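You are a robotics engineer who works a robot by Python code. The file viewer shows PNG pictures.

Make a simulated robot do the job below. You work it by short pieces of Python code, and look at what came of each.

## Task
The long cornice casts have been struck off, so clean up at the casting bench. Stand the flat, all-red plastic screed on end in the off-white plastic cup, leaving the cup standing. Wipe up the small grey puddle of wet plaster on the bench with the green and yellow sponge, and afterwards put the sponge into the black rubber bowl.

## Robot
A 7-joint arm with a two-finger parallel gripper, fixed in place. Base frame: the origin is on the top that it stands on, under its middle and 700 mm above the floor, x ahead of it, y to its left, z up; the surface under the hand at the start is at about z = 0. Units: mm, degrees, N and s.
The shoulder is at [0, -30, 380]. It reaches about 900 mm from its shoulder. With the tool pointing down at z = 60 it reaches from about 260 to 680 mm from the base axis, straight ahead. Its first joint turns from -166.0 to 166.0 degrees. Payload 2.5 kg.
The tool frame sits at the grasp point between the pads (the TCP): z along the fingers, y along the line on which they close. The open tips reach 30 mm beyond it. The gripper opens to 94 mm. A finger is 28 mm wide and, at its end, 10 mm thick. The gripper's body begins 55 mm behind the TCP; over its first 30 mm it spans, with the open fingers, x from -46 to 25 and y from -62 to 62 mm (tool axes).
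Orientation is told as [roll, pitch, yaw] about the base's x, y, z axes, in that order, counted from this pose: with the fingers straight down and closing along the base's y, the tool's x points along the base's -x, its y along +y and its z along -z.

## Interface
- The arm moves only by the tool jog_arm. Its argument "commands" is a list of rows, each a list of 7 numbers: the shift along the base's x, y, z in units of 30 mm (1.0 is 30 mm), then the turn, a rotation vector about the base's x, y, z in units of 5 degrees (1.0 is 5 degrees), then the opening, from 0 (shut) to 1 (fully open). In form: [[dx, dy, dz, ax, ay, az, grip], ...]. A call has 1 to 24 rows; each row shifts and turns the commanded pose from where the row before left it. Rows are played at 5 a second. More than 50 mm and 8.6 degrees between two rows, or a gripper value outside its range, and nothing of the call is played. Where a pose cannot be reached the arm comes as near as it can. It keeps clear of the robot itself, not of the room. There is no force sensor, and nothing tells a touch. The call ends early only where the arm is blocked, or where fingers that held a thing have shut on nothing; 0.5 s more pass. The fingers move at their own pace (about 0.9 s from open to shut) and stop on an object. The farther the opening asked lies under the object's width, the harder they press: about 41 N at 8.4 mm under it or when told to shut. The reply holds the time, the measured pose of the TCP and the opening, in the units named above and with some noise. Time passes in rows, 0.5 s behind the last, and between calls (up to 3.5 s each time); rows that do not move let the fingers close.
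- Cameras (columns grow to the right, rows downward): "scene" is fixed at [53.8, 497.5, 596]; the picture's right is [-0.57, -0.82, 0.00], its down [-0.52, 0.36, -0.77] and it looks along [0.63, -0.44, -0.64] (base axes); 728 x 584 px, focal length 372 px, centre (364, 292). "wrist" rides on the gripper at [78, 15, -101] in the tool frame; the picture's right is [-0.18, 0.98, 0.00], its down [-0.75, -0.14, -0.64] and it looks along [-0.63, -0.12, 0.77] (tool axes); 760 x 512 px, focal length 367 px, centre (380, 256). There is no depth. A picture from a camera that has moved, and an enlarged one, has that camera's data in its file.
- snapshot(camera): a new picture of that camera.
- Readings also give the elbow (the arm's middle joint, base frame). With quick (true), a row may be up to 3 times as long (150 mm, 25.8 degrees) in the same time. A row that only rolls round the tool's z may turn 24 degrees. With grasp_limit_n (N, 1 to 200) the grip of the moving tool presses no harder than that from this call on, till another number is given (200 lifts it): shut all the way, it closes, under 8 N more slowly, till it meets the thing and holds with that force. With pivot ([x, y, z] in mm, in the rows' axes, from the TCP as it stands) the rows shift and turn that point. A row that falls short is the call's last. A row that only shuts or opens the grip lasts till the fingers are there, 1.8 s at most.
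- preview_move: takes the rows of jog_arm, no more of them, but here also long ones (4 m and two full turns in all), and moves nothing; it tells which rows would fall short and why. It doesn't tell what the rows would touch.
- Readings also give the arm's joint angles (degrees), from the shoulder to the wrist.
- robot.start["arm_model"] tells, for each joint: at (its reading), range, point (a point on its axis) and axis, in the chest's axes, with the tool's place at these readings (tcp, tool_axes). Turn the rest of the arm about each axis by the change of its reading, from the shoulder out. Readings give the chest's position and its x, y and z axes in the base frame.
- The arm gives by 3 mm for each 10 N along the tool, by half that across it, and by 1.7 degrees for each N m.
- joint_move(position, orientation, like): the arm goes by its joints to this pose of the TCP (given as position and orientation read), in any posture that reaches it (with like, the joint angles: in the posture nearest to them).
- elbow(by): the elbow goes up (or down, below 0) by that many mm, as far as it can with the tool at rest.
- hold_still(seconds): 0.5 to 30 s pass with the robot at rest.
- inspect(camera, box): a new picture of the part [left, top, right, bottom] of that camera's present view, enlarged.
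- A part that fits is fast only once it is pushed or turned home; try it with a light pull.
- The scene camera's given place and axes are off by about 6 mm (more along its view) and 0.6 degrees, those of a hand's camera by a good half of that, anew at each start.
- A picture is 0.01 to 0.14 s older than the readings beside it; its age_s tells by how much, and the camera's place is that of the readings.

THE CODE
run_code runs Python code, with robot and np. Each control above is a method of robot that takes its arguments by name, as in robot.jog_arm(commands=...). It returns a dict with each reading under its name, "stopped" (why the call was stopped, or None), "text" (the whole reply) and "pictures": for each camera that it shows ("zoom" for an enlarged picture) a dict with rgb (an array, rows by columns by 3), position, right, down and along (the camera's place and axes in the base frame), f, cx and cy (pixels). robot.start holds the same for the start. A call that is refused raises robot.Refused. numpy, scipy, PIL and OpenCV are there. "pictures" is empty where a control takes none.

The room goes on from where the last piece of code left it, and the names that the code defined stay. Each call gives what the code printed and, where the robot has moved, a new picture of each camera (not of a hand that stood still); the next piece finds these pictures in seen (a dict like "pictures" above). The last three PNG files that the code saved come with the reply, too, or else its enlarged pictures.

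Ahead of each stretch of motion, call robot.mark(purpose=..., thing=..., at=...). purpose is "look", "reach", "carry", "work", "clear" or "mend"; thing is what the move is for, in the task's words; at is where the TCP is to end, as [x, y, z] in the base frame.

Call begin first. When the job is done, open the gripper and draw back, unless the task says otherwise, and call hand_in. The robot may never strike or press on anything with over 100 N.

Request:
begin()

```text
The code runs in /workdir/runs/start0.
t: 0.0
position: [479.1, 123.7, 333.2]
orientation: [0.1, 0.1, -0.1]
opening: 94.2
joint angles: [-16.1, 29.2, 2.3, 93.5, -1.3, 57.3, 18.8]
elbow: [202.0, 30.1, 682.0]
chest position: [-0.5, -0.5, 379.8]
chest axes: [[1.0, 0.0, 0.0], [0.0, 1.0, 0.0], [0.0, 0.0, 1.0]]
at 0 s; pictures: scene, wrist
```

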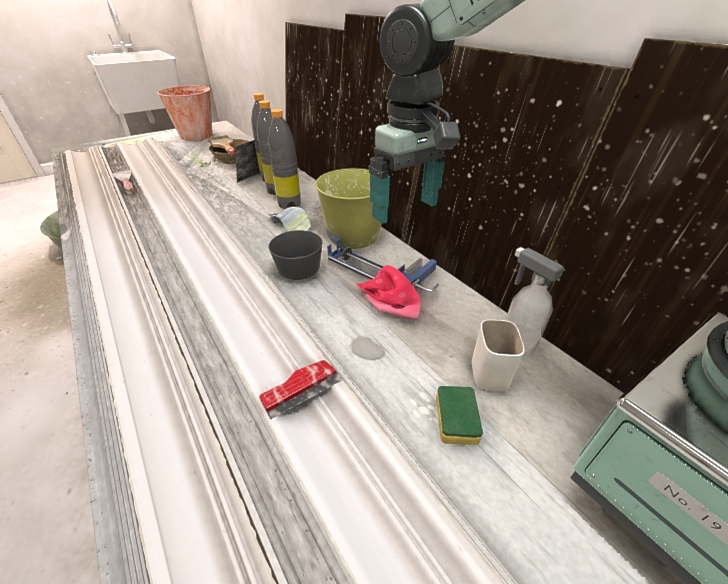

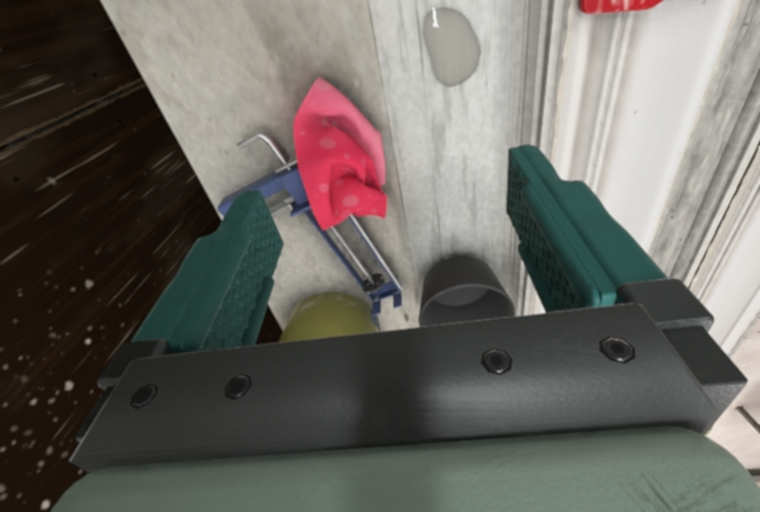

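```python
print({k:(v if k not in('pictures',) else None) for k,v in robot.start.items()})
for k,p in robot.start['pictures'].items():
    print(k,{a:b for a,b in p.items() if a!='rgb'})
from PIL import Image
Z={}
def insp(name,cam,box):
    r=robot.inspect(camera=cam,box=box)
    p=r['pictures']['zoom']; Z[name]=p
    Image.fromarray(p['rgb']).save(name+'.png')
    print(name,p['rgb'].shape,{a:b for a,b in p.items() if a!='rgb'})
    return p
insp('screed','scene',[245,340,355,430])
insp('cup','scene',[425,300,565,412])
insp('sponge','scene',[395,365,505,453])
```

```text
{'stopped': None, 'text': 't: 0.0\nposition: [479.1, 123.7, 333.2]\norientation: [0.1, 0.1, -0.1]\nopening: 94.2\njoint angles: [-16.1, 29.2, 2.3, 93.5, -1.3, 57.3, 18.8]\nelbow: [202.0, 30.1, 682.0]\nchest position: [-0.5, -0.5, 379.8]\nchest axes: [[1.0, 0.0, 0.0], [0.0, 1.0, 0.0], [0.0, 0.0, 1.0]]', 't': 0.0, 'position': [479.1, 123.7, 333.2], 'orientation': [0.1, 0.1, -0.1], 'opening': 94.2, 'joint angles': [-16.1, 29.2, 2.3, 93.5, -1.3, 57.3, 18.8], 'elbow': [202.0, 30.1, 682.0], 'chest position': [-0.5, -0.5, 379.8], 'chest axes': [[1.0, 0.0, 0.0], [0.0, 1.0, 0.0], [0.0, 0.0, 1.0]], 'pictures': None, 'arm_model': {'at': [-16.06, 29.2, 2.31, 93.49, -1.34, 57.34, 18.8], 'range': [[-164.0, 164.0], [-84.0, 118.0], [-147.0, 147.0], [2.0, 147.0], [-164.0, 164.0], [-115.0, 115.0], [-172.0, 172.0]], 'point': [[0.0, -30.0, -110.0], [0.0, -30.0, 0.0], [51.4, -15.2, 95.8], [202.3, 29.8, 301.1], [304.3, 63.6, 276.4], [480.0, 123.4, 157.4], [480.1, 123.4, 87.4]], 'axis': [[0.0, 0.0, -1.0], [-0.2766, 0.961, 0.0], [0.4688, 0.135, 0.8729], [-0.3102, 0.9505, 0.0197], [0.797, 0.2713, -0.5397], [-0.3223, 0.9467, 0.0], [0.0001, 0.0, -1.0]], 'slides': [False, False, False, False, False, False, False], 'tcp': [480.1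, 123.4, -47.6], 'tool_axes': [[-1.0, 0.0001, -0.0001], [0.0001, 1.0, 0.0], [0.0001, 0.0, -1.0]]}}
scene {'position': array([ 53.8, 497.5, 596. ]), 'right': array([-0.5691, -0.8223,  0.    ]), 'down': array([-0.5242,  0.3628, -0.7705]), 'along': array([ 0.6335, -0.4385, -0.6375]), 'f': 372.3, 'cx': 364.0, 'cy': 292.0, 'age_s': 0.116}
wrist {'position': array([404.5, 136.4, 432.4]), 'right': array([ 1.850e-01,  9.827e-01, -3.000e-04]), 'down': array([ 0.7534, -0.1416,  0.6422]), 'along': array([ 0.631 , -0.119 , -0.7665]), 'f': 366.9, 'cx': 380.0, 'cy': 256.0, 'age_s': 0.137}
screed (584, 728, 3) {'position': array([ 53.8, 497.5, 596. ]), 'right': array([-0.5691, -0.8223,  0.    ]), 'down': array([-0.5242,  0.3628, -0.7705]), 'along': array([ 0.6335, -0.4385, -0.6375]), 'f': 2415.6, 'cx': 779.3, 'cy': -311.5, 'age_s': 0.116}
cup (584, 728, 3) {'position': array([ 53.8, 497.5, 596. ]), 'right': array([-0.5691, -0.8223,  0.    ]), 'down': array([-0.5242,  0.3628, -0.7705]), 'along': array([ 0.6335, -0.4385, -0.6375]), 'f': 1935.8, 'cx': -317.2, 'cy': -40.8, 'age_s': 0.116}
sponge (584, 728, 3) {'position': array([ 53.8, 497.5, 596. ]), 'right': array([-0.5691, -0.8223,  0.    ]), 'down': array([-0.5242,  0.3628, -0.7705]), 'along': array([ 0.6335, -0.4385, -0.6375]), 'f': 2463.7, 'cx': -205.2, 'cy': -482.3, 'age_s': 0.116}
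at 0 s; pictures: screed.png, cup.png, sponge.png
```

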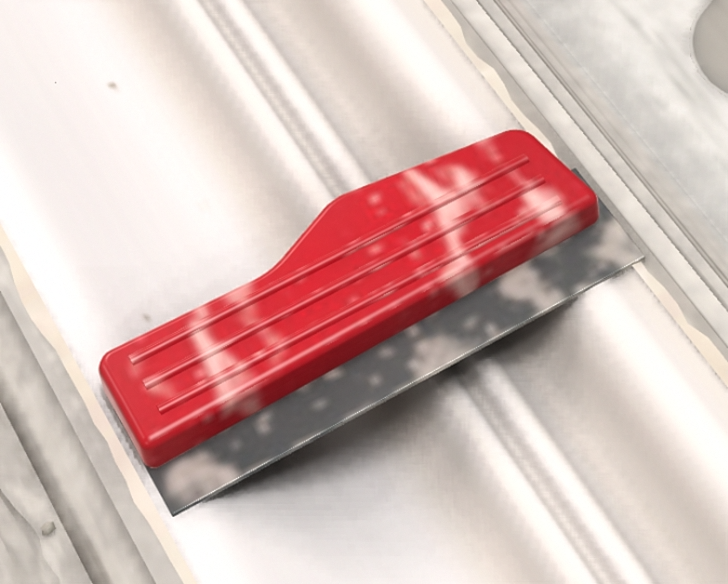

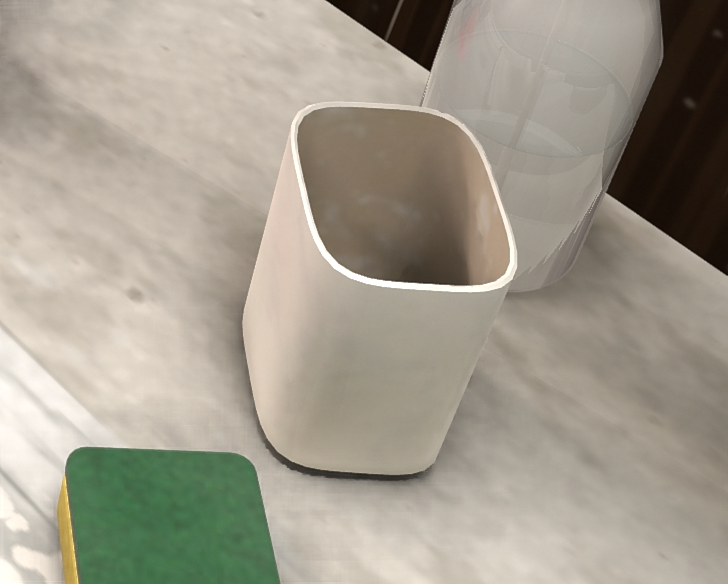

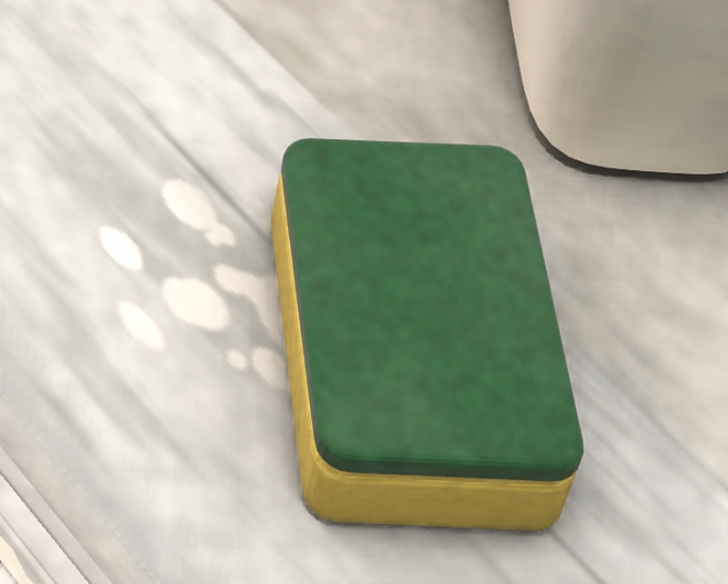

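```python
insp('far','scene',[90,120,270,250])
insp('mid','scene',[255,190,455,370])
insp('w1','wrist',[540,0,700,90])
```

```text
far (584, 728, 3) {'position': array([ 53.8, 497.5, 596. ]), 'right': array([-0.5691, -0.8223,  0.    ]), 'down': array([-0.5242,  0.3628, -0.7705]), 'along': array([ 0.6335, -0.4385, -0.6375]), 'f': 1505.6, 'cx': 1108.2, 'cy': 724.8, 'age_s': 0.116}
mid (584, 728, 3) {'position': array([ 53.8, 497.5, 596. ]), 'right': array([-0.5691, -0.8223,  0.    ]), 'down': array([-0.5242,  0.3628, -0.7705]), 'along': array([ 0.6335, -0.4385, -0.6375]), 'f': 1207.8, 'cx': 393.2, 'cy': 330.9, 'age_s': 0.116}
w1 (512, 760, 3) {'position': array([404.5, 136.4, 432.4]), 'right': array([ 1.850e-01,  9.827e-01, -3.000e-04]), 'down': array([ 0.7534, -0.1416,  0.6422]), 'along': array([ 0.631 , -0.119 , -0.7665]), 'f': 1742.6, 'cx': -760.0, 'cy': 1216.0, 'age_s': 0.137}
at 0 s; pictures: far.png, mid.png, w1.png
```

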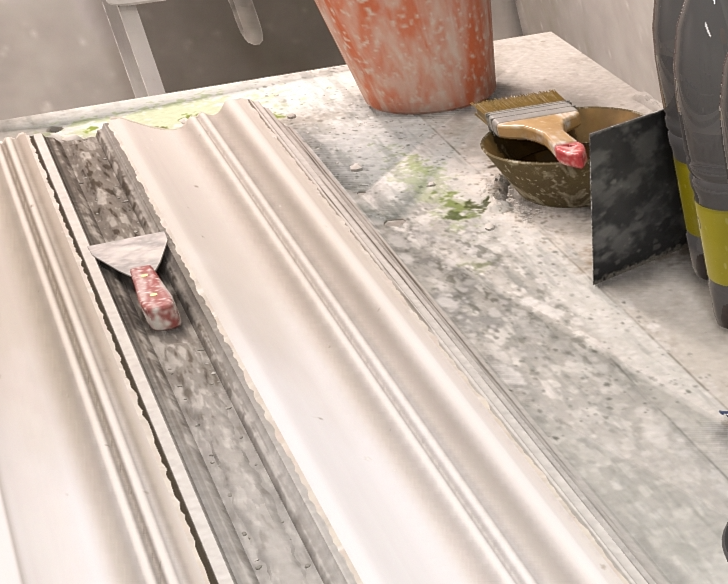

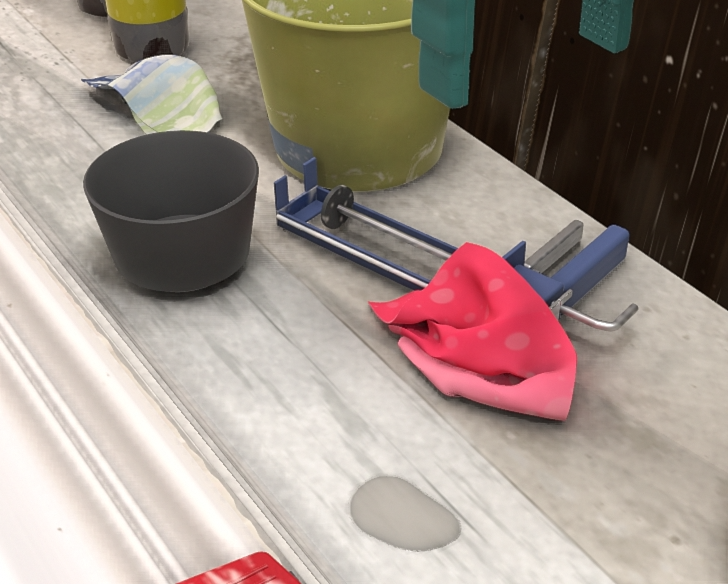

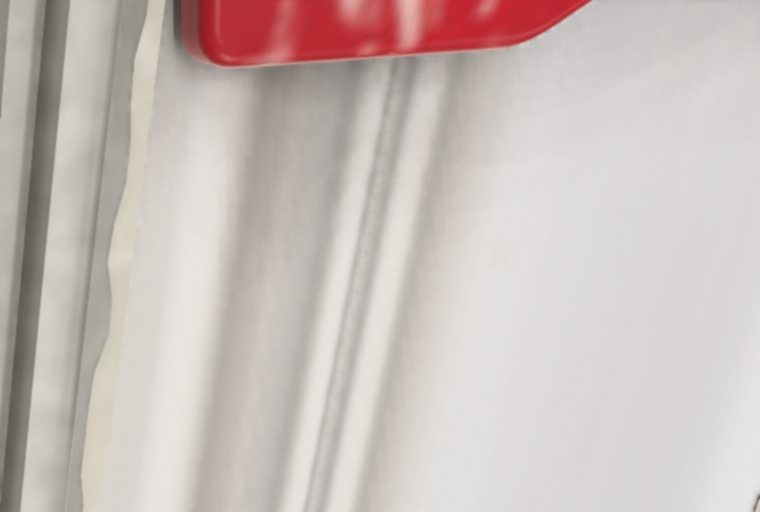

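```python
from scipy.spatial.transform import Rotation as Rot
np.set_printoptions(precision=1,suppress=True)
def ray(p,u,v):
    d=np.array(p['along'])+np.array(p['right'])*(u-p['cx'])/p['f']+np.array(p['down'])*(v-p['cy'])/p['f']
    return np.array(p['position'],float),d/np.linalg.norm(d)
def onz(p,u,v,z):
    o,d=ray(p,u,v); return o+d*(z-o[2])/d[2]
def tri(*obs):
    A=np.zeros((3,3));b=np.zeros(3);R=[ray(*o) for o in obs]
    for o,d in R:
        M=np.eye(3)-np.outer(d,d);A+=M;b+=M@o
    x=np.linalg.solve(A,b)
    return x,[round(float(np.linalg.norm(np.cross(x-o,d))),1) for o,d in R]
def proj(p,X):
    X=np.array(X,float)-np.array(p['position']);z=X@np.array(p['along'])
    return np.stack([p['cx']+p['f']*(X@np.array(p['right']))/z,p['cy']+p['f']*(X@np.array(p['down']))/z],-1)
S0=robot.start['pictures']['scene'];W0=robot.start['pictures']['wrist']
print('D',tri((Z['screed'],518,131),(Z['w1'],218,61)))
print('E',tri((Z['screed'],335,199),(Z['w1'],515,44)))
print('puddle',tri((Z['mid'],404,514),(W0,451,46)))
for z in (30,40,50):
    print(z,[onz(Z['screed'],u,v,z) for u,v in [(100,355),(148,450),(600,198),(520,125),(335,198),(272,270)]])
insp('wp','wrist',[400,0,530,100])
insp('wb','wrist',[390,240,540,340])
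insp('sp','scene',[335,322,400,374])
```

```text
D (array([476.3, 301.4,  52.3]), [4.0, 4.0])
E (array([484.5, 355.3,  50.9]), [3.1, 3.1])
puddle (array([490.5, 191.5,   1.4]), [4.3, 4.3])
30 [array([485.8, 426.2,  30. ]), array([450.5, 427.3,  30. ]), array([453.7, 284.6,  30. ]), array([490.9, 290.1,  30. ]), array([497.8, 348.4,  30. ]), array([484.9, 374.8,  30. ])]
40 [array([478.2, 427.4,  40. ]), array([443.4, 428.5,  40. ]), array([446.6, 288.3,  40. ]), array([483.2, 293.7,  40. ]), array([490., 351.,  40.]), array([477.3, 376.9,  40. ])]
50 [array([470.6, 428.7,  50. ]), array([436.4, 429.8,  50. ]), array([439.5, 292.1,  50. ]), array([475.5, 297.4,  50. ]), array([482.1, 353.7,  50. ]), array([469.7, 379.1,  50. ])]
wp (512, 760, 3) {'position': array([404.5, 136.4, 432.4]), 'right': array([ 0.2,  1. , -0. ]), 'down': array([ 0.8, -0.1,  0.6]), 'along': array([ 0.6, -0.1, -0.8]), 'f': 1878.3, 'cx': -55.2, 'cy': 1310.7, 'age_s': 0.137}
wb (512, 760, 3) {'position': array([404.5, 136.4, 432.4]), 'right': array([ 0.2,  1. , -0. ]), 'down': array([ 0.8, -0.1,  0.6]), 'along': array([ 0.6, -0.1, -0.8]), 'f': 1858.7, 'cx': -50.7, 'cy': 83.7, 'age_s': 0.137}
sp (584, 728, 3) {'position': array([ 53.8, 497.5, 596. ]), 'right': array([-0.6, -0.8,  0. ]), 'down': array([-0.5,  0.4, -0.8]), 'along': array([ 0.6, -0.4, -0.6]), 'f': 4169.3, 'cx': 324.8, 'cy': -335.2, 'age_s': 0.116}
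at 0 s; pictures: wp.png, wb.png, sp.png
```

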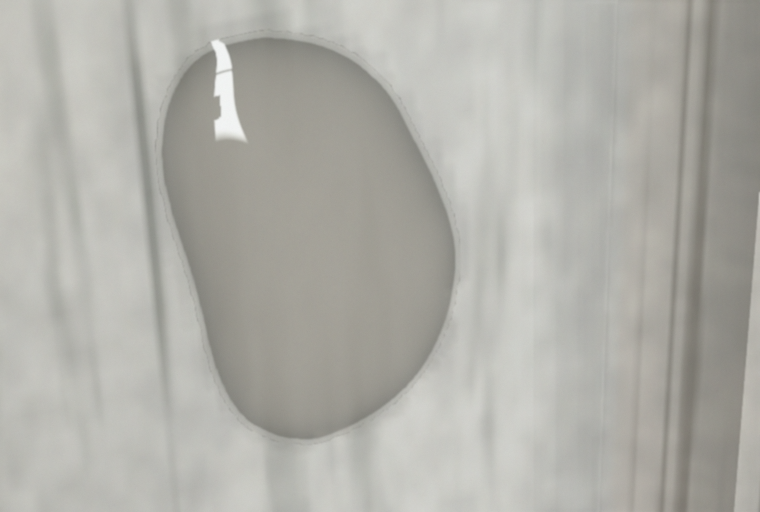

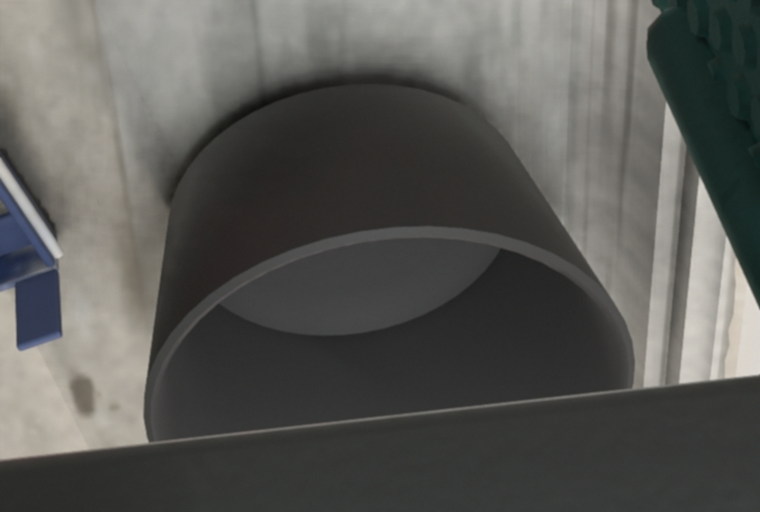

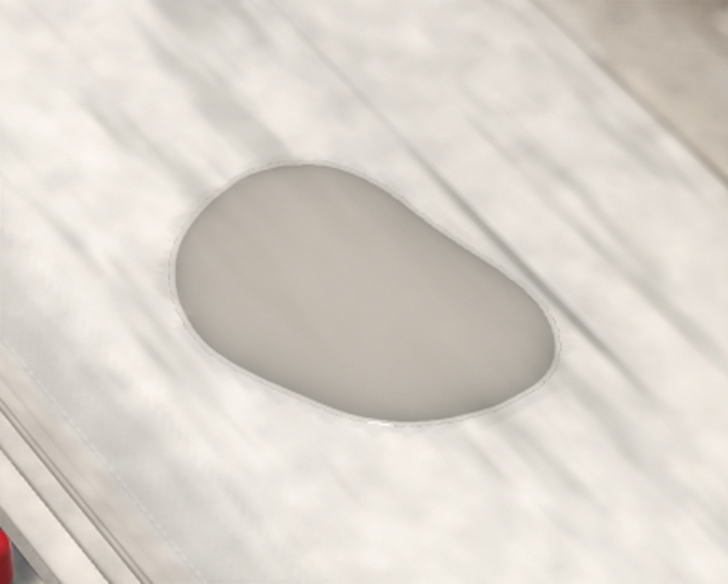

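```python
import cv2
def topview(p,z,x0,x1,y0,y1,s=2,grid=50):
    xs=np.arange(x1,x0,-1/s);ys=np.arange(y1,y0,-1/s)
    X,Y=np.meshgrid(xs,ys,indexing='ij')
    uv=proj(p,np.stack([X,Y,np.full_like(X,z)],-1)).astype(np.float32)
    im=cv2.remap(p['rgb'],uv[...,0]-.5,uv[...,1]-.5,cv2.INTER_CUBIC)
    im=np.ascontiguousarray(im)
    if grid:
      for x in range(int(np.ceil(x0/grid)*grid),int(x1)+1,grid):
        r=int(round((x1-x)*s));cv2.line(im,(0,r),(im.shape[1],r),(0,0,255),1);cv2.putText(im,str(x),(2,r-2),0,.4,(0,0,255),1)
      for y in range(int(np.ceil(y0/grid)*grid),int(y1)+1,grid):
        c=int(round((y1-y)*s));cv2.line(im,(c,0),(c,im.shape[0]),(0,0,255),1);cv2.putText(im,str(y),(c+2,12),0,.4,(0,0,255),1)
    return im
Image.fromarray(np.hstack([topview(S0,0,100,900,-200,500,1),topview(W0,0,100,900,-200,500,1)])).save('top.png')
c=Z['cup']
print('cup base',[onz(c,u,v,0) for u,v in [(243,330),(262,440),(300,470),(350,476),(410,478),(433,465)]])
for z in (90,100,110,120):
    print(z,[onz(c,u,v,z) for u,v in [(292,128),(315,102),(440,111),(470,135),(517,260),(490,290),(375,286),(322,250)]])
s=Z['sponge']
print('sp base',[onz(s,u,v,0) for u,v in [(303,505),(325,522),(540,530),(560,515)]])
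for z in (25,30,35):
    print(z,[onz(s,u,v,z) for u,v in [(282,138),(520,146),(588,468),(318,456)]])
insp('fing','scene',[355,120,475,230])
```

```text
cup base [array([333.5,  36.7,   0. ]), array([293.3,  70.1,   0. ]), array([276.2,  68.7,   0. ]), array([264. ,  55.7,   0. ]), array([251. ,  38.4,   0. ]), array([249.9,  26.9,   0. ])]
90 [array([347.3,  19.5,  90. ]), array([351.8,   1.7,  90. ]), array([321.9, -33. ,  90. ]), array([307.3, -31.7,  90. ]), array([258.8,   5.4,  90. ]), array([255.5,  24.2,  90. ]), array([278.9,  55. ,  90. ]), array([300.2,  57.1,  90. ])]
100 [array([341.5,  29. , 100. ]), array([345.9,  11.5, 100. ]), array([316.6, -22.5, 100. ]), array([302.3, -21.3, 100. ]), array([254.8,  15.1, 100. ]), array([251.5,  33.6, 100. ]), array([274.5,  63.7, 100. ]), array([295.4,  65.8, 100. ])]
110 [array([335.7,  38.4, 110. ]), array([340.1,  21.3, 110. ]), array([311.3, -12. , 110. ]), array([297.3, -10.8, 110. ]), array([250.7,  24.8, 110. ]), array([247.5,  43. , 110. ]), array([270. ,  72.5, 110. ]), array([290.5,  74.6, 110. ])]
120 [array([329.9,  47.9, 120. ]), array([334.2,  31.1, 120. ]), array([306. ,  -1.5, 120. ]), array([292.3,  -0.3, 120. ]), array([246.7,  34.5, 120. ]), array([243.5,  52.3, 120. ]), array([265.6,  81.2, 120. ]), array([285.6,  83.3, 120. ])]
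sp base [array([246.6, 206.1,   0. ]), array([240. , 204.6,   0. ]), array([207.5, 161.3,   0. ]), array([207.3, 154.1,   0. ])]
25 [array([320.9, 147.4,  25. ]), array([281.3,  94.9,  25. ]), array([205.4, 153.4,  25. ]), array([245.8, 206.2,  25. ])]
30 [array([318.6, 150.5,  30. ]), array([279.3,  98.4,  30. ]), array([204. , 156.4,  30. ]), array([244.1, 208.7,  30. ])]
35 [array([316.2, 153.6,  35. ]), array([277.3, 102. ,  35. ]), array([202.7, 159.4,  35. ]), array([242.4, 211.3,  35. ])]
fing (584, 728, 3) {'position': array([ 53.8, 497.5, 596. ]), 'right': array([-0.6, -0.8,  0. ]), 'down': array([-0.5,  0.4, -0.8]), 'along': array([ 0.6, -0.4, -0.6]), 'f': 1976.4, 'cx': 93.2, 'cy': 913.2, 'age_s': 0.116}
at 0 s; pictures: top.png, fing.png
```

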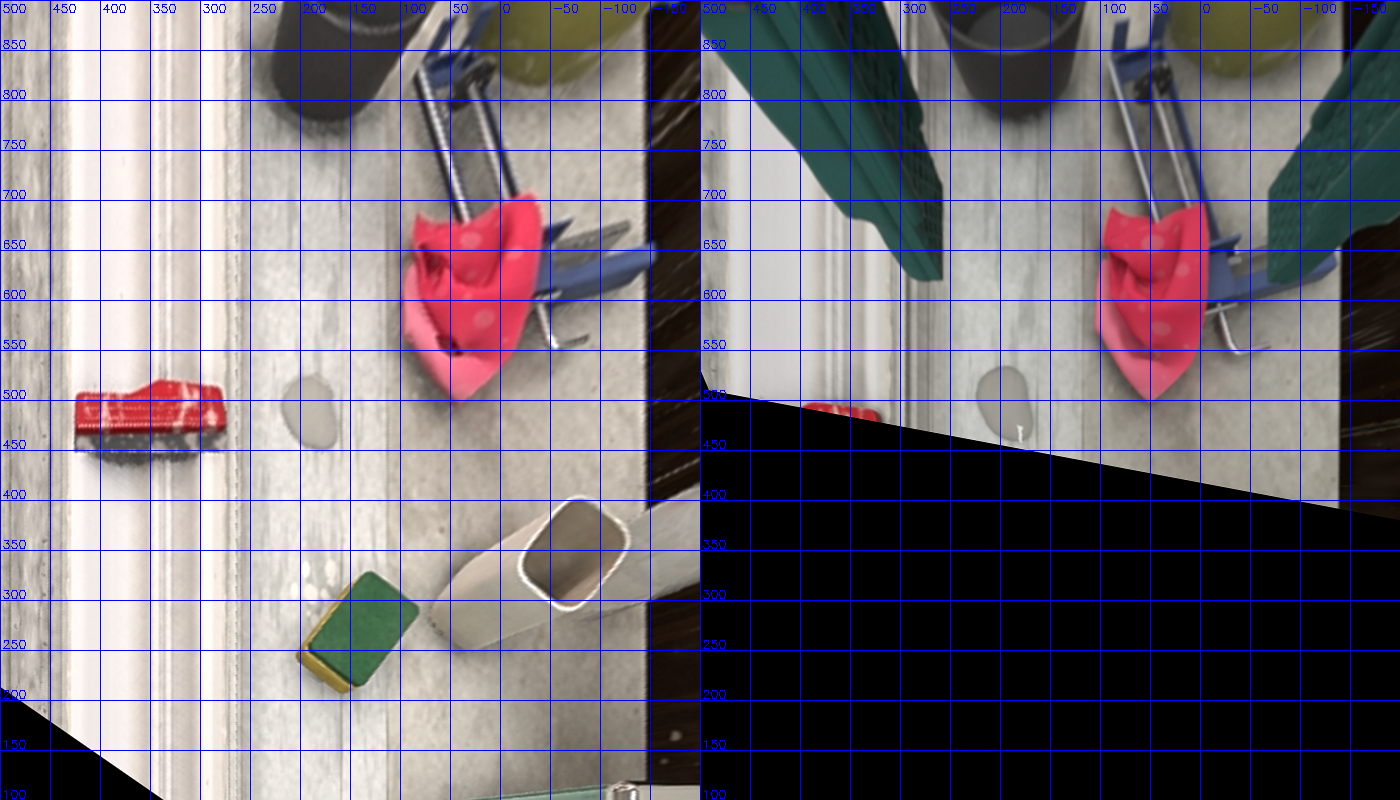

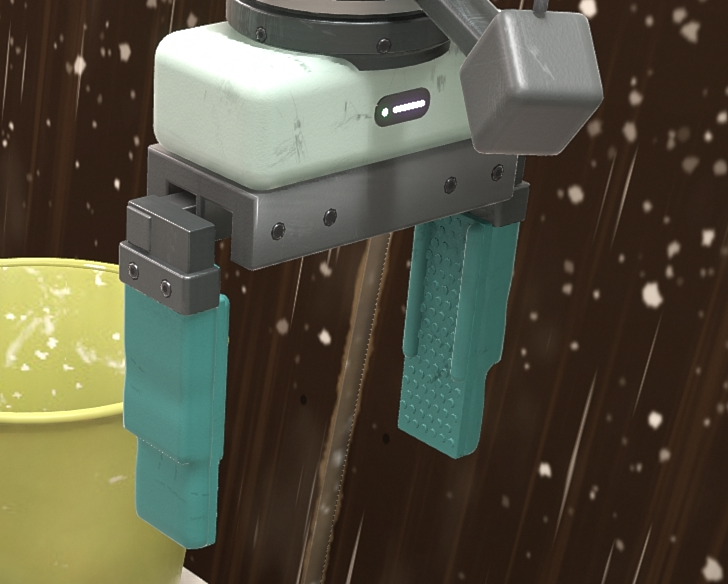

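```python
R0=np.array([[-1,0,0],[0,1,0],[0,0,-1.]])
def Rof(o): return Rot.from_euler('xyz',o,degrees=True).as_matrix()@R0
def oof(R): return Rot.from_matrix(R@R0.T).as_euler('xyz',degrees=True)
st=robot.start
P=np.array(st['position']);R=Rof(st['orientation'])
for t in [(-14,-47.1,30),(14,-47.1,30),(-14,57.1,30),(14,57.1,30),(14,47.1,30),(-14,47.1,30),(14,-57.1,30)]:
    X=P+R@np.array(t);print(t,proj(Z['fing'],X),proj(W0,X))
am=st['arm_model']
CH=np.array([0,0,380.])
def fk(q,full=False):
    Rr=np.eye(3);tt=np.zeros(3);pts=[]
    for i in range(7):
        a=np.array(am['axis'][i]);a=a/np.linalg.norm(a);p=np.array(am['point'][i])
        pts.append(Rr@p+tt+CH)
        Ri=Rot.from_rotvec(a*np.radians(q[i]-am['at'][i])).as_matrix()
        tt=Rr@(p-Ri@p)+tt;Rr=Rr@Ri
    out=(Rr@np.array(am['tcp'])+tt+CH,Rr@np.array(am['tool_axes']).T)
    return out+(pts,) if full else out
for e in (2,10,20,30):
    p,r,pts=fk([0,90,0,e,0,0,0],True);print(e,np.linalg.norm(pts[5]-pts[1]))
insp('wfl','wrist',[180,160,330,300])
insp('wfr','wrist',[460,120,610,260])
insp('bowl','scene',[255,218,340,290])
```

```text
(-14, -47.1, 30) [385.8 434.8] [284.2 238.1]
(14, -47.1, 30) [443.8 467.2] [259.3 182.3]
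(-14, 57.1, 30) [127.1 521.6] [527.4 201. ]
(14, 57.1, 30) [181.8 559.1] [532.9 135. ]
(14, 47.1, 30) [208.7 549.7] [504.4 139.9]
(-14, 47.1, 30) [153.6 512.7] [502.3 204.8]
(14, -57.1, 30) [466.9 459. ] [235.6 186.4]
2 691.2048703779384
10 693.8837489142281
20 692.4953425120466
30 685.8554558726967
wfl (512, 760, 3) {'position': array([404.5, 136.4, 432.4]), 'right': array([ 0.2,  1. , -0. ]), 'down': array([ 0.8, -0.1,  0.6]), 'along': array([ 0.6, -0.1, -0.8]), 'f': 1341.6, 'cx': 837.1, 'cy': 351.1, 'age_s': 0.137}
wfr (512, 760, 3) {'position': array([404.5, 136.4, 432.4]), 'right': array([ 0.2,  1. , -0. ]), 'down': array([ 0.8, -0.1,  0.6]), 'along': array([ 0.6, -0.1, -0.8]), 'f': 1341.6, 'cx': -186.9, 'cy': 497.4, 'age_s': 0.137}
bowl (584, 728, 3) {'position': array([ 53.8, 497.5, 596. ]), 'right': array([-0.6, -0.8,  0. ]), 'down': array([-0.5,  0.4, -0.8]), 'along': array([ 0.6, -0.4, -0.6]), 'f': 3019.5, 'cx': 903.4, 'cy': 600.2, 'age_s': 0.116}
at 0 s; pictures: wfl.png, wfr.png, bowl.png
```

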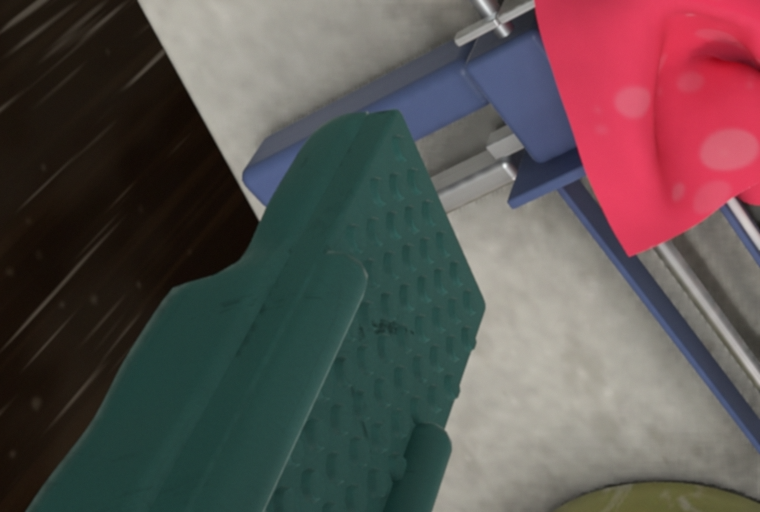

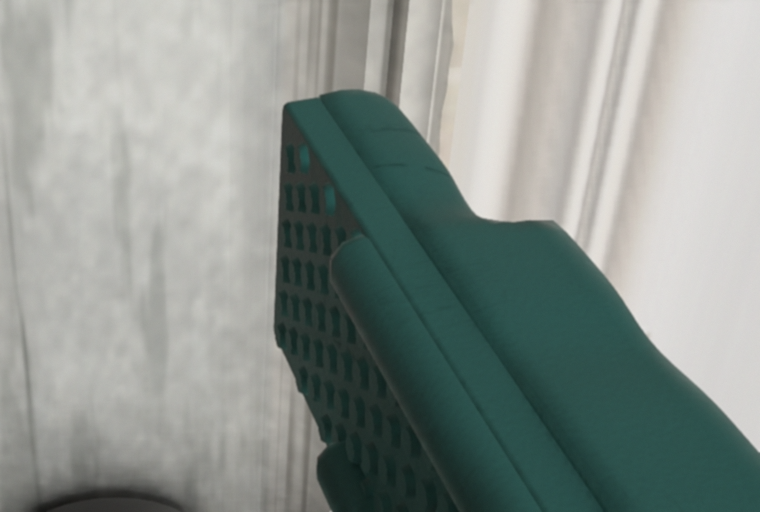

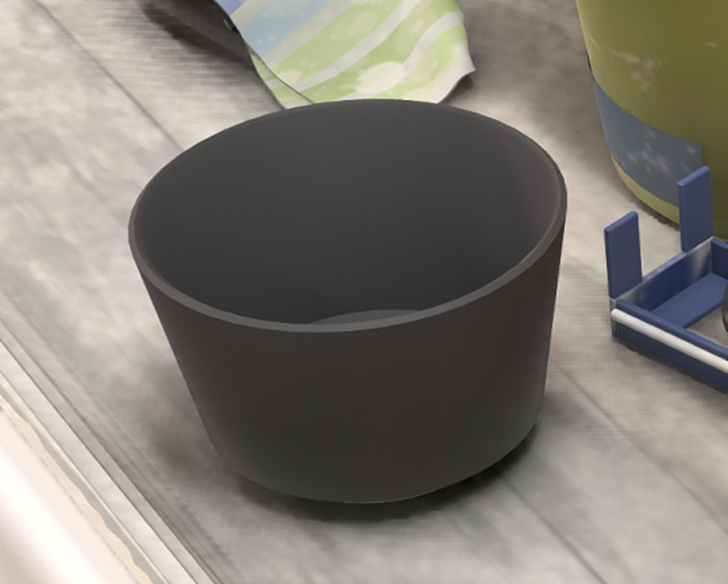

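```python
insp('sg','scene',[320,230,445,330])
insp('wg1','wrist',[205,65,445,235])
insp('wg2','wrist',[300,220,460,335])
```

```text
sg (584, 728, 3) {'position': array([ 53.8, 497.5, 596. ]), 'right': array([-0.6, -0.8,  0. ]), 'down': array([-0.5,  0.4, -0.8]), 'along': array([ 0.6, -0.4, -0.6]), 'f': 2168.1, 'cx': 256.3, 'cy': 361.9, 'age_s': 0.116}
wg1 (512, 760, 3) {'position': array([404.5, 136.4, 432.4]), 'right': array([ 0.2,  1. , -0. ]), 'down': array([ 0.8, -0.1,  0.6]), 'along': array([ 0.6, -0.1, -0.8]), 'f': 1104.9, 'cx': 545.6, 'cy': 575.2, 'age_s': 0.137}
wg2 (512, 760, 3) {'position': array([404.5, 136.4, 432.4]), 'right': array([ 0.2,  1. , -0. ]), 'down': array([ 0.8, -0.1,  0.6]), 'along': array([ 0.6, -0.1, -0.8]), 'f': 1633.3, 'cx': 380.0, 'cy': 160.3, 'age_s': 0.137}
at 0 s; pictures: sg.png, wg1.png, wg2.png
```

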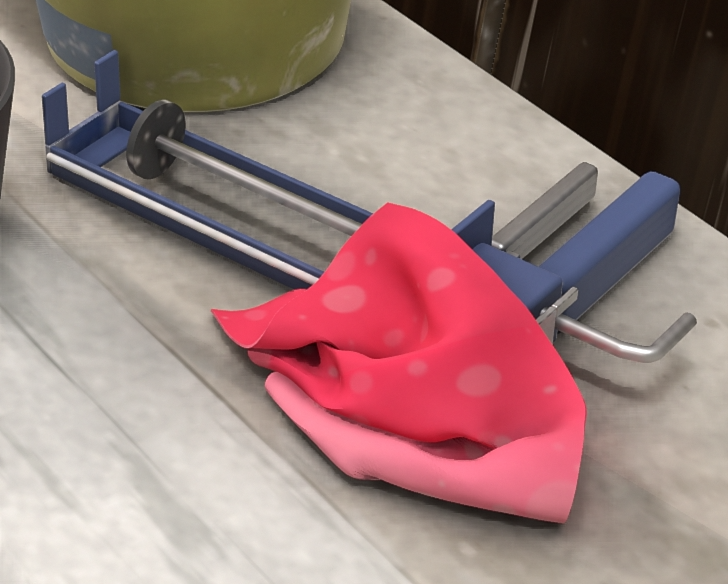

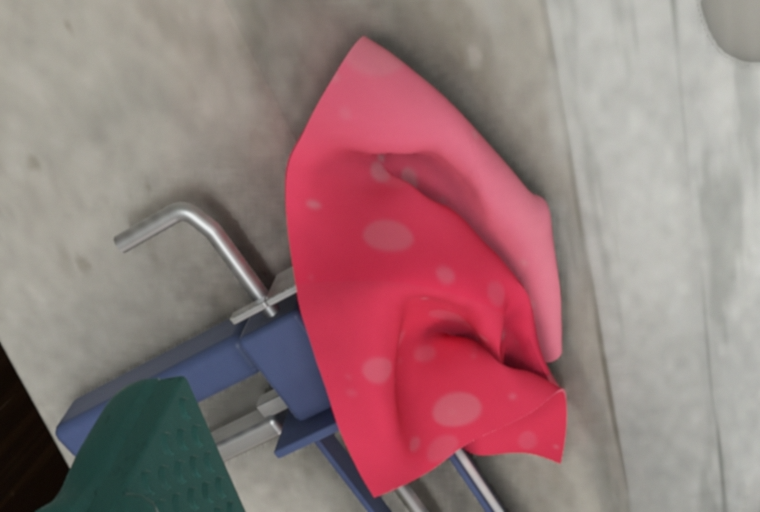

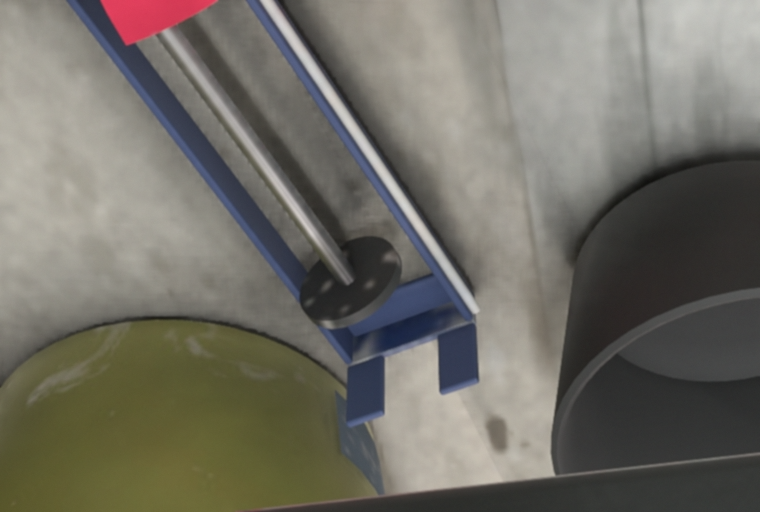

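```python
from scipy.optimize import least_squares
def is_scene(p): return np.allclose(p['position'],S0['position'],atol=.2)
def corr(p,x):
    d=x[:6] if is_scene(p) else x[6:12]
    C=np.stack([p['right'],p['down'],p['along']],1)
    C2=C@Rot.from_rotvec(np.radians(d[3:])).as_matrix()
    q=dict(p);q['position']=np.array(p['position'])+C@d[:3];q['right'],q['down'],q['along']=C2.T
    return q
pairs=[ # (obs list, known z)
 ([('sg',567,523),('wg1',364,36)],None),
 ([('sg',211,309),('wg1',562,463)],None),
 ([('sg',388,203),('wg1',375,497)],None),
 ([('sg',478,380),('wg1',388,236)],None),
 ([('sg',344,299),('wg1',457,410)],None),
 ([('sg',550,389),('wg1',313,205)],None),
 ([('sg',692,318),('wg1',118,244)],None),
 ([('sg',492,201),('wg1',277,455)],None),
 ([('sg',43,94),('wg2',479,382)],None),
 ([('sg',117,51),('wg2',347,425)],None),
 ([('sg',50,157),('wg2',474,311)],None),
 ([('screed',518,131),('w1',218,61)],None),
 ([('screed',335,199),('w1',515,44)],None),
 ([('sg',467,551),('wg1',473,56)],0),
]
pud_s=[(176,275),(195,220),(250,176),(310,165),(370,180),(440,232),(520,285),(555,345),(520,392),(460,414),(400,421),(330,406),(260,376),(200,337)]
pud_w=[(162,150),(178,80),(220,46),(270,38),(340,55),(395,105),(435,180),(455,260),(440,340),(395,400),(305,438),(245,415),(212,350),(188,255)]
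def cen(p,pts,z=0):
    X=np.array([onz(p,u,v,z)[:2] for u,v in pts]);Y=np.roll(X,-1,0);c=X[:,0]*Y[:,1]-X[:,1]*Y[:,0]
    return ((X+Y)*c[:,None]).sum(0)/(3*c.sum())
P0=np.array([479.6,123.5,332.8]);Rs=Rof([0,0,0])
fing=[('wfl',399,110,1,-1,P0,Rs,94.1),('wfl',485,305,-1,-1,P0,Rs,94.1),('wfr',284,104,1,1,P0,Rs,94.1),('wfr',275,340,-1,1,P0,Rs,94.1),
      ('fing',398,428,-1,-1,P0,Rs,94.1),('fing',458,459,1,-1,P0,Rs,94.1),('fing',215,544,1,1,P0,Rs,94.1)]
print('wrist cam in tool',Rs.T@(W0['position']-P0))
def res(x):
    r=list(x[:12]/np.array([4,4,7,.4,.4,.4,2.5,2.5,4,.25,.25,.25]))+[(x[12]-13.5)/1,x[13]/1,x[14]/.7]
    C={}
    def g(n):
        if n not in C: C[n]=corr(Z[n],x)
        return C[n]
    for obs,z in pairs:
        X,_=tri(*[(g(n),u,v) for n,u,v in obs])
        for n,u,v in obs: r+=list((proj(g(n),X)-[u,v])/g(n)['f']*370/.4)
        if z is not None:r.append((X[2]-z)/2)
    r+=list((cen(g('sp'),pud_s)-cen(g('wp'),pud_w))/1.0)
    for n,u,v,sx,sy,P,R,op in fing:
        X=P+R@np.array([sx*x[12],sy*(op/2+x[13]),30+x[14]]);o,d=ray(g(n),u,v)
        r+=list(np.cross(X-o,d)/.6)
    return np.array(r)
sol=least_squares(res,np.r_[np.zeros(12),13.5,0,0]);XC=sol.x
print(np.round(XC,2).tolist(),sol.cost);print(sol.fun)
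def K(n): return corr(Z[n],XC)
for obs,z in pairs: print(obs[0],tri(*[(K(n),u,v) for n,u,v in obs]))
print(cen(K('sp'),pud_s),cen(K('wp'),pud_w))
```

```text
wrist cam in tool [ 75.1  12.9 -99.6]
[-0.01, 2.18, 6.12, 0.17, -0.28, 0.09, -0.77, -2.06, 0.34, 0.2, -0.05, -0.21, 13.82, 0.86, -0.23] 7.121675989817222
[-0.   0.5  0.9  0.4 -0.7  0.2 -0.3 -0.8  0.1  0.8 -0.2 -0.9  0.3  0.9
 -0.3 -0.1 -0.  -0.3 -0.4 -0.  -0.  -0.1 -0.1 -0.1 -0.  -0.2 -0.2  0.4
  0.1  0.7  0.5  0.1  0.   0.1  0.   0.2  0.   0.2  0.  -0.1  0.  -0.3
 -0.2  0.   0.  -0.1 -0.1  0.1  0.1  0.1  0.2  0.  -0.   0.   0.  -0.2
 -0.2 -0.2 -0.4 -0.5 -0.2 -0.7 -1.1  0.4  0.3  0.6  0.7  0.3  0.1  0.4
  0.2 -0.8  0.  -0.5  0.2  0.2  0.   0.   0.9 -0.4  0.  -0.1 -0.   0.1
 -1.  -0.2  0.3  0.   0.3 -0.4 -0.  -0.6  0.  -0.3  0.4]
('sg', 567, 523) (array([493. ,  51.9,   6.2]), [0.2, 0.2])
('sg', 211, 309) (array([686.3,  89.5,   4.5]), [0.1, 0.1])
('sg', 388, 203) (array([663.5,  11.2,  42.9]), [0.2, 0.2])
('sg', 478, 380) (array([556.1,  46.5,  32.6]), [0.4, 0.4])
('sg', 344, 299) (array([639. ,  52.3,  23.6]), [0.1, 0.1])
('sg', 550, 389) (array([542. ,  20.3,  25.1]), [0.1, 0.1])
('sg', 692, 318) (array([542.5, -57.5,  26.3]), [0.1, 0.1])
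('sg', 492, 201) (array([631.1, -20.3,  49.9]), [0.0, 0.0])
('sg', 43, 94) (array([823.4,  91.4,  44.5]), [0.1, 0.1])
('sg', 117, 51) (array([838.9,  41.6,  42.9]), [0.0, 0.0])
('sg', 50, 157) (array([822.9,  91. ,   9.7]), [0.3, 0.3])
('screed', 518, 131) (array([475.4, 301.7,  52.3]), [0.4, 0.4])
('screed', 335, 199) (array([483.4, 355.2,  51. ]), [0.3, 0.3])
('sg', 467, 551) (array([508.7,  87.9,  -1.6]), [0.2, 0.2])
[492.2 192.2] [492.1 192.7]
at 0 s; pictures: none, as the robot has not moved
```

```python
k=K('screed')
print('screed top',[onz(k,u,v,51.5) for u,v in [(100,357),(148,450),(600,195),(520,125),(335,198),(272,270)]])
for z in (38,40,42): print(z,'screed bottom',[onz(k,u,v,z) for u,v in [(155,467),(595,224)]],'plate',[onz(k,u,v,z) for u,v in [(173,515),(644,257),(578,169)]])
rim_s=[(129,235),(145,190),(200,142),(280,110),(380,98),(470,110),(540,145),(566,195),(550,245),(490,292),(410,322),(310,332),(220,320),(155,285)]
rim_w=[(145,410),(160,350),(215,290),(300,245),(420,226),(520,238),(595,282),(630,345)]
bas_s=[(230,467),(290,495),(360,503),(440,493),(500,465),(535,430)]
bas_w=[(185,175),(240,122),(300,94),(370,84),(440,93),(485,120)]
def rb(x):
    r=[]
    for n,pts,z,rad in (('bowl',rim_s,x[2],x[3]),('wb',rim_w,x[2],x[3]),('bowl',bas_s,x[4],x[5]),('wb',bas_w,x[4],x[5])):
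        r+=[np.linalg.norm(onz(K(n),u,v,z)[:2]-x[:2])-rad for u,v in pts]
    return r
sb=least_squares(rb,[825,180,75,62,3,48]);print('bowl',sb.x,sb.fun)
ims=[topview(K('cup'),z,220,370,-50,110,3,10*2) for z in (4,105,115)]
Image.fromarray(np.hstack(ims)).save('cuptop.png')
s=K('sponge')
print('sp base',[onz(s,u,v,0) for u,v in [(303,505),(325,522),(540,530),(560,515)]])
for z in (28,31,34): print(z,[onz(s,u,v,z) for u,v in [(282,138),(520,146),(588,468),(318,456)]])
insp('bottle','scene',[455,235,605,400])
```

```text
screed top [array([471.6, 429.8,  51.5]), array([438.2, 430.6,  51.5]), array([442.4, 293.8,  51.5]), array([477.2, 299.6,  51.5]), array([483.7, 355.3,  51.5]), array([471.3, 380.5,  51.5])]
38 screed bottom [array([442. , 429.5,  38. ]), array([444. , 295.3,  38. ])] plate [array([426.5, 431.3,  38. ]), array([426.4, 290. ,  38. ]), array([463.8, 289.1,  38. ])]
40 screed bottom [array([440.6, 429.7,  40. ]), array([442.6, 296. ,  40. ])] plate [array([425.1, 431.5,  40. ]), array([425. , 290.7,  40. ]), array([462.3, 289.9,  40. ])]
42 screed bottom [array([439.2, 429.9,  42. ]), array([441.2, 296.8,  42. ])] plate [array([423.8, 431.7,  42. ]), array([423.7, 291.5,  42. ]), array([460.8, 290.6,  42. ])]
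bowl [821.9 182.   85.   68.1  10.2  54.3] [-0.1 -0.5  0.   0.7  0.6 -0.1 -0.3 -0.7 -0.2 -0.3  0.2 -0.1  0.3 -0.1
 -0.4  0.2  0.3  0.8  0.1  0.6 -0.2 -0.7  0.6 -0.5 -0.5  1.   1.2  1.1
 -0.5 -1.2 -0.8 -0.6  0.5 -0. ]
sp base [array([251.3, 208.3,   0. ]), array([244.8, 206.9,   0. ]), array([212.5, 164. ,   0. ]), array([212.4, 156.9,   0. ])]
28 [array([323.6, 152.2,  28. ]), array([284.6, 100.5,  28. ]), array([209.5, 158.1,  28. ]), array([249.3, 210. ,  28. ])]
31 [array([322.2, 154. ,  31. ]), array([283.4, 102.6,  31. ]), array([208.7, 159.9,  31. ]), array([248.2, 211.6,  31. ])]
34 [array([320.7, 155.9,  34. ]), array([282.1, 104.7,  34. ]), array([207.8, 161.7,  34. ]), array([247.2, 213.1,  34. ])]
bottle (584, 728, 3) {'position': array([ 53.8, 497.5, 596. ]), 'right': array([-0.6, -0.8,  0. ]), 'down': array([-0.5,  0.4, -0.8]), 'along': array([ 0.6, -0.4, -0.6]), 'f': 1317.6, 'cx': -223.5, 'cy': 201.7, 'age_s': 0.116}
at 0 s; pictures: cuptop.png, bottle.png
```

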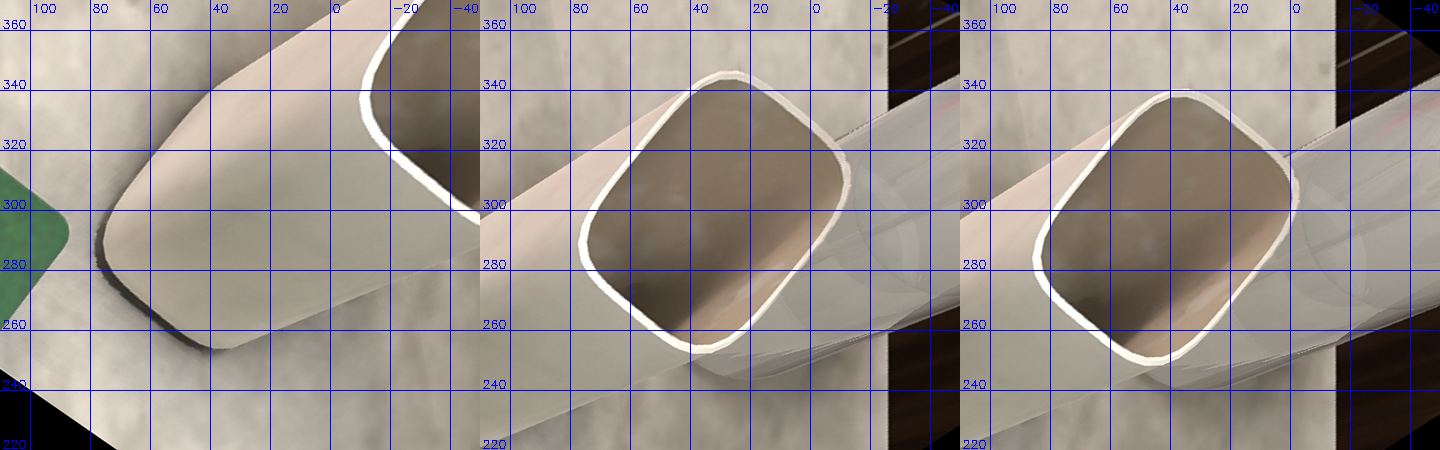

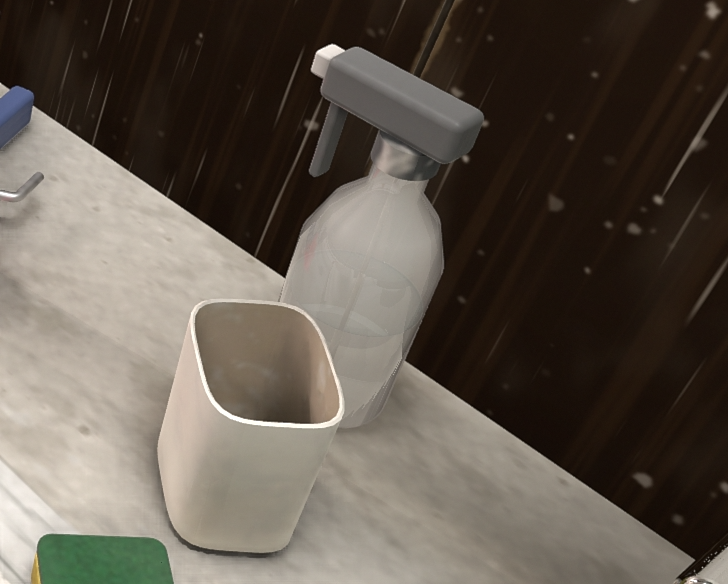

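```python
from scipy.spatial.transform import Slerp
from scipy.interpolate import PchipInterpolator
cur={'p':np.array([479.6,123.5,332.8]),'R':Rof([0,0,0]),'g':1.0}
def ease(t,k=.25):
    # trapezoid speed profile
    t=np.asarray(t,float);v=1/(1-k)
    return np.where(t<k,v*t*t/(2*k),np.where(t>1-k,1-v*(1-t)**2/(2*k),v*(t-k/2)))
def rows_of(poses,start=None):
    s=start or cur;p,R=s['p'],s['R'];rows=[]
    for q,Q,g in poses:
        rows.append([*((q-p)/30),*(Rot.from_matrix(Q@R.T).as_rotvec(degrees=True)/5),float(np.clip(g,0,1))]);p,R=q,Q
    return [[float(v) for v in r] for r in rows]
def bez(pts,t):
    pts=[np.array(p,float) for p in pts]
    while len(pts)>1: pts=[a*(1-t)+b*t for a,b in zip(pts,pts[1:])]
    return pts[0]
def path(ctrl,R1,g1,n,rot=(0,1),gr=(0,1),start=None,k=.25):
    s=start or cur;sl=Slerp([0,1],Rot.from_matrix([s['R'],R1]));out=[]
    for i in range(1,n+1):
        t=i/n;u=float(ease(t,k))
        a=float(ease(np.clip((t-rot[0])/(rot[1]-rot[0]),0,1),.2));b=np.clip((t-gr[0])/(gr[1]-gr[0]),0,1)
        out.append((bez([s['p']]+list(ctrl),u),sl(min(1,a)).as_matrix(),s['g']+(g1-s['g'])*b))
    return out
def chk(poses,start=None):
    r=np.array(rows_of(poses,start));print(len(r),'rows; max mm',(np.linalg.norm(r[:,:3],axis=1)*30).max().round(1),'max deg',(np.linalg.norm(r[:,3:6],axis=1)*5).max().round(1))
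def go(poses,**kw):
    global last
    last=robot.jog_arm(commands=rows_of(poses),**kw)
    cur.update(p=poses[-1][0].copy(),R=poses[-1][1].copy(),g=poses[-1][2])
    print(last['text']);print('aim',cur['p'],oof(cur['R']),'stopped',last['stopped'])
    return last
def frame(z,y):
    z=np.array(z,float);z/=np.linalg.norm(z);y=np.array(y,float);y-=z*(y@z);y/=np.linalg.norm(y)
    return np.stack([np.cross(y,z),y,z],1)
up=np.array([0,0,1.])
a=np.radians(30);sv=np.array([np.sin(np.radians(3)),np.cos(np.radians(3)),0])
Rg=frame(sv*np.sin(a)-up*np.cos(a),np.cross(up,sv));print(Rg.round(2).tolist(),oof(Rg))
Pg=np.array([459.5,307,75.])
Ppre=Pg-Rg[:,2]*42
yc=np.array([np.sin(np.radians(38)),np.cos(np.radians(38)),0]);b=np.radians(38)
Rc=frame(-yc*np.cos(b)-up*np.sin(b),np.cross(up,yc));print(oof(Rc))
p1=path([Ppre-Rg[:,2]*70,Ppre],Rg,62/94,15,rot=(0,.95));chk(p1)
print(robot.preview_move(commands=rows_of(p1+[(Pg,Rg,.6),(Pg+up*100,Rg,0),(np.array([305,40,270.]),Rc,0),(np.array([300,33,135.]),Rc,0)]))['text'])
```

```text
[[-0.05, -1.0, 0.03], [-0.86, 0.05, 0.5], [-0.5, 0.0, -0.87]] [  0. -30.  87.]
[-0. 52. 52.]
15 rows; max mm 31.0 max deg 8.0
every row is in reach
at 0 s; pictures: scene, wrist
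```

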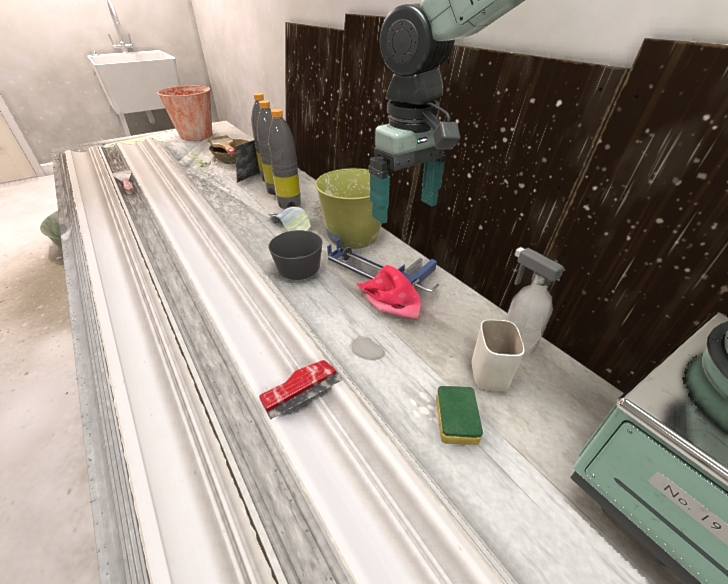

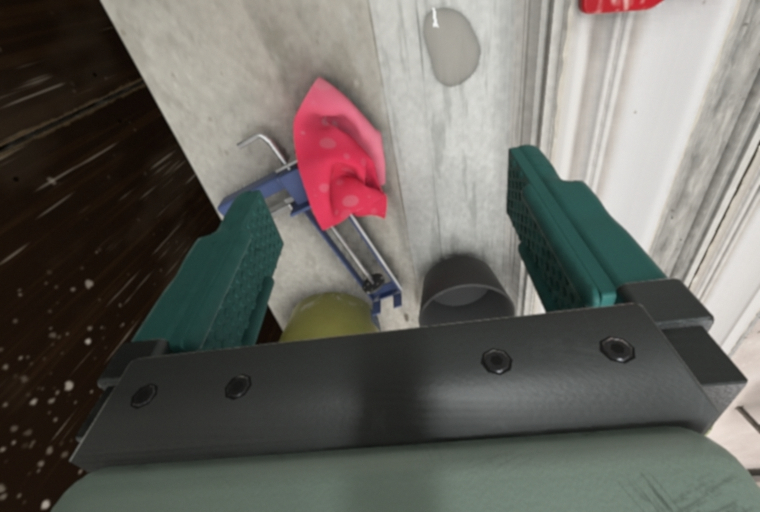

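```python
robot.mark(purpose='reach',thing='red plastic screed',at=Pg.tolist())
go(p1)
insp('a_w','wrist',[240,110,540,320])
insp('a_s','scene',[245,305,385,425])
```

```text
t: 3.3
position: [459.0, 287.2, 111.6]
orientation: [0.0, -30.1, 86.9]
opening: 61.8
joint angles: [1.9, 63.2, 39.0, 98.3, -21.9, 15.3, -51.4]
elbow: [343.3, -18.3, 518.9]
joints allow a turn about the tool's z of: [300.0, -160.0]
chest position: [-0.5, -0.5, 379.8]
chest axes: [[1.0, 0.0, 0.0], [0.0, 1.0, 0.0], [0.0, 0.0, 1.0]]
aim [458.4 286.  111.4] [ -0. -30.  87.] stopped None
a_w (512, 760, 3) {'position': array([438.8, 168.8, 159. ]), 'right': array([-1. ,  0.2,  0.1]), 'down': array([0.2, 0.3, 0.9]), 'along': array([ 0.2,  0.9, -0.3]), 'f': 894.4, 'cx': 355.6, 'cy': 356.0, 'age_s': 0.137}
a_s (584, 728, 3) {'position': array([ 53.8, 497.5, 596. ]), 'right': array([-0.6, -0.8,  0. ]), 'down': array([-0.5,  0.4, -0.8]), 'along': array([ 0.6, -0.4, -0.6]), 'f': 1811.7, 'cx': 602.5, 'cy': -63.3, 'age_s': 0.115}
at 3 s; pictures: scene, wrist, a_w.png, a_s.png
```

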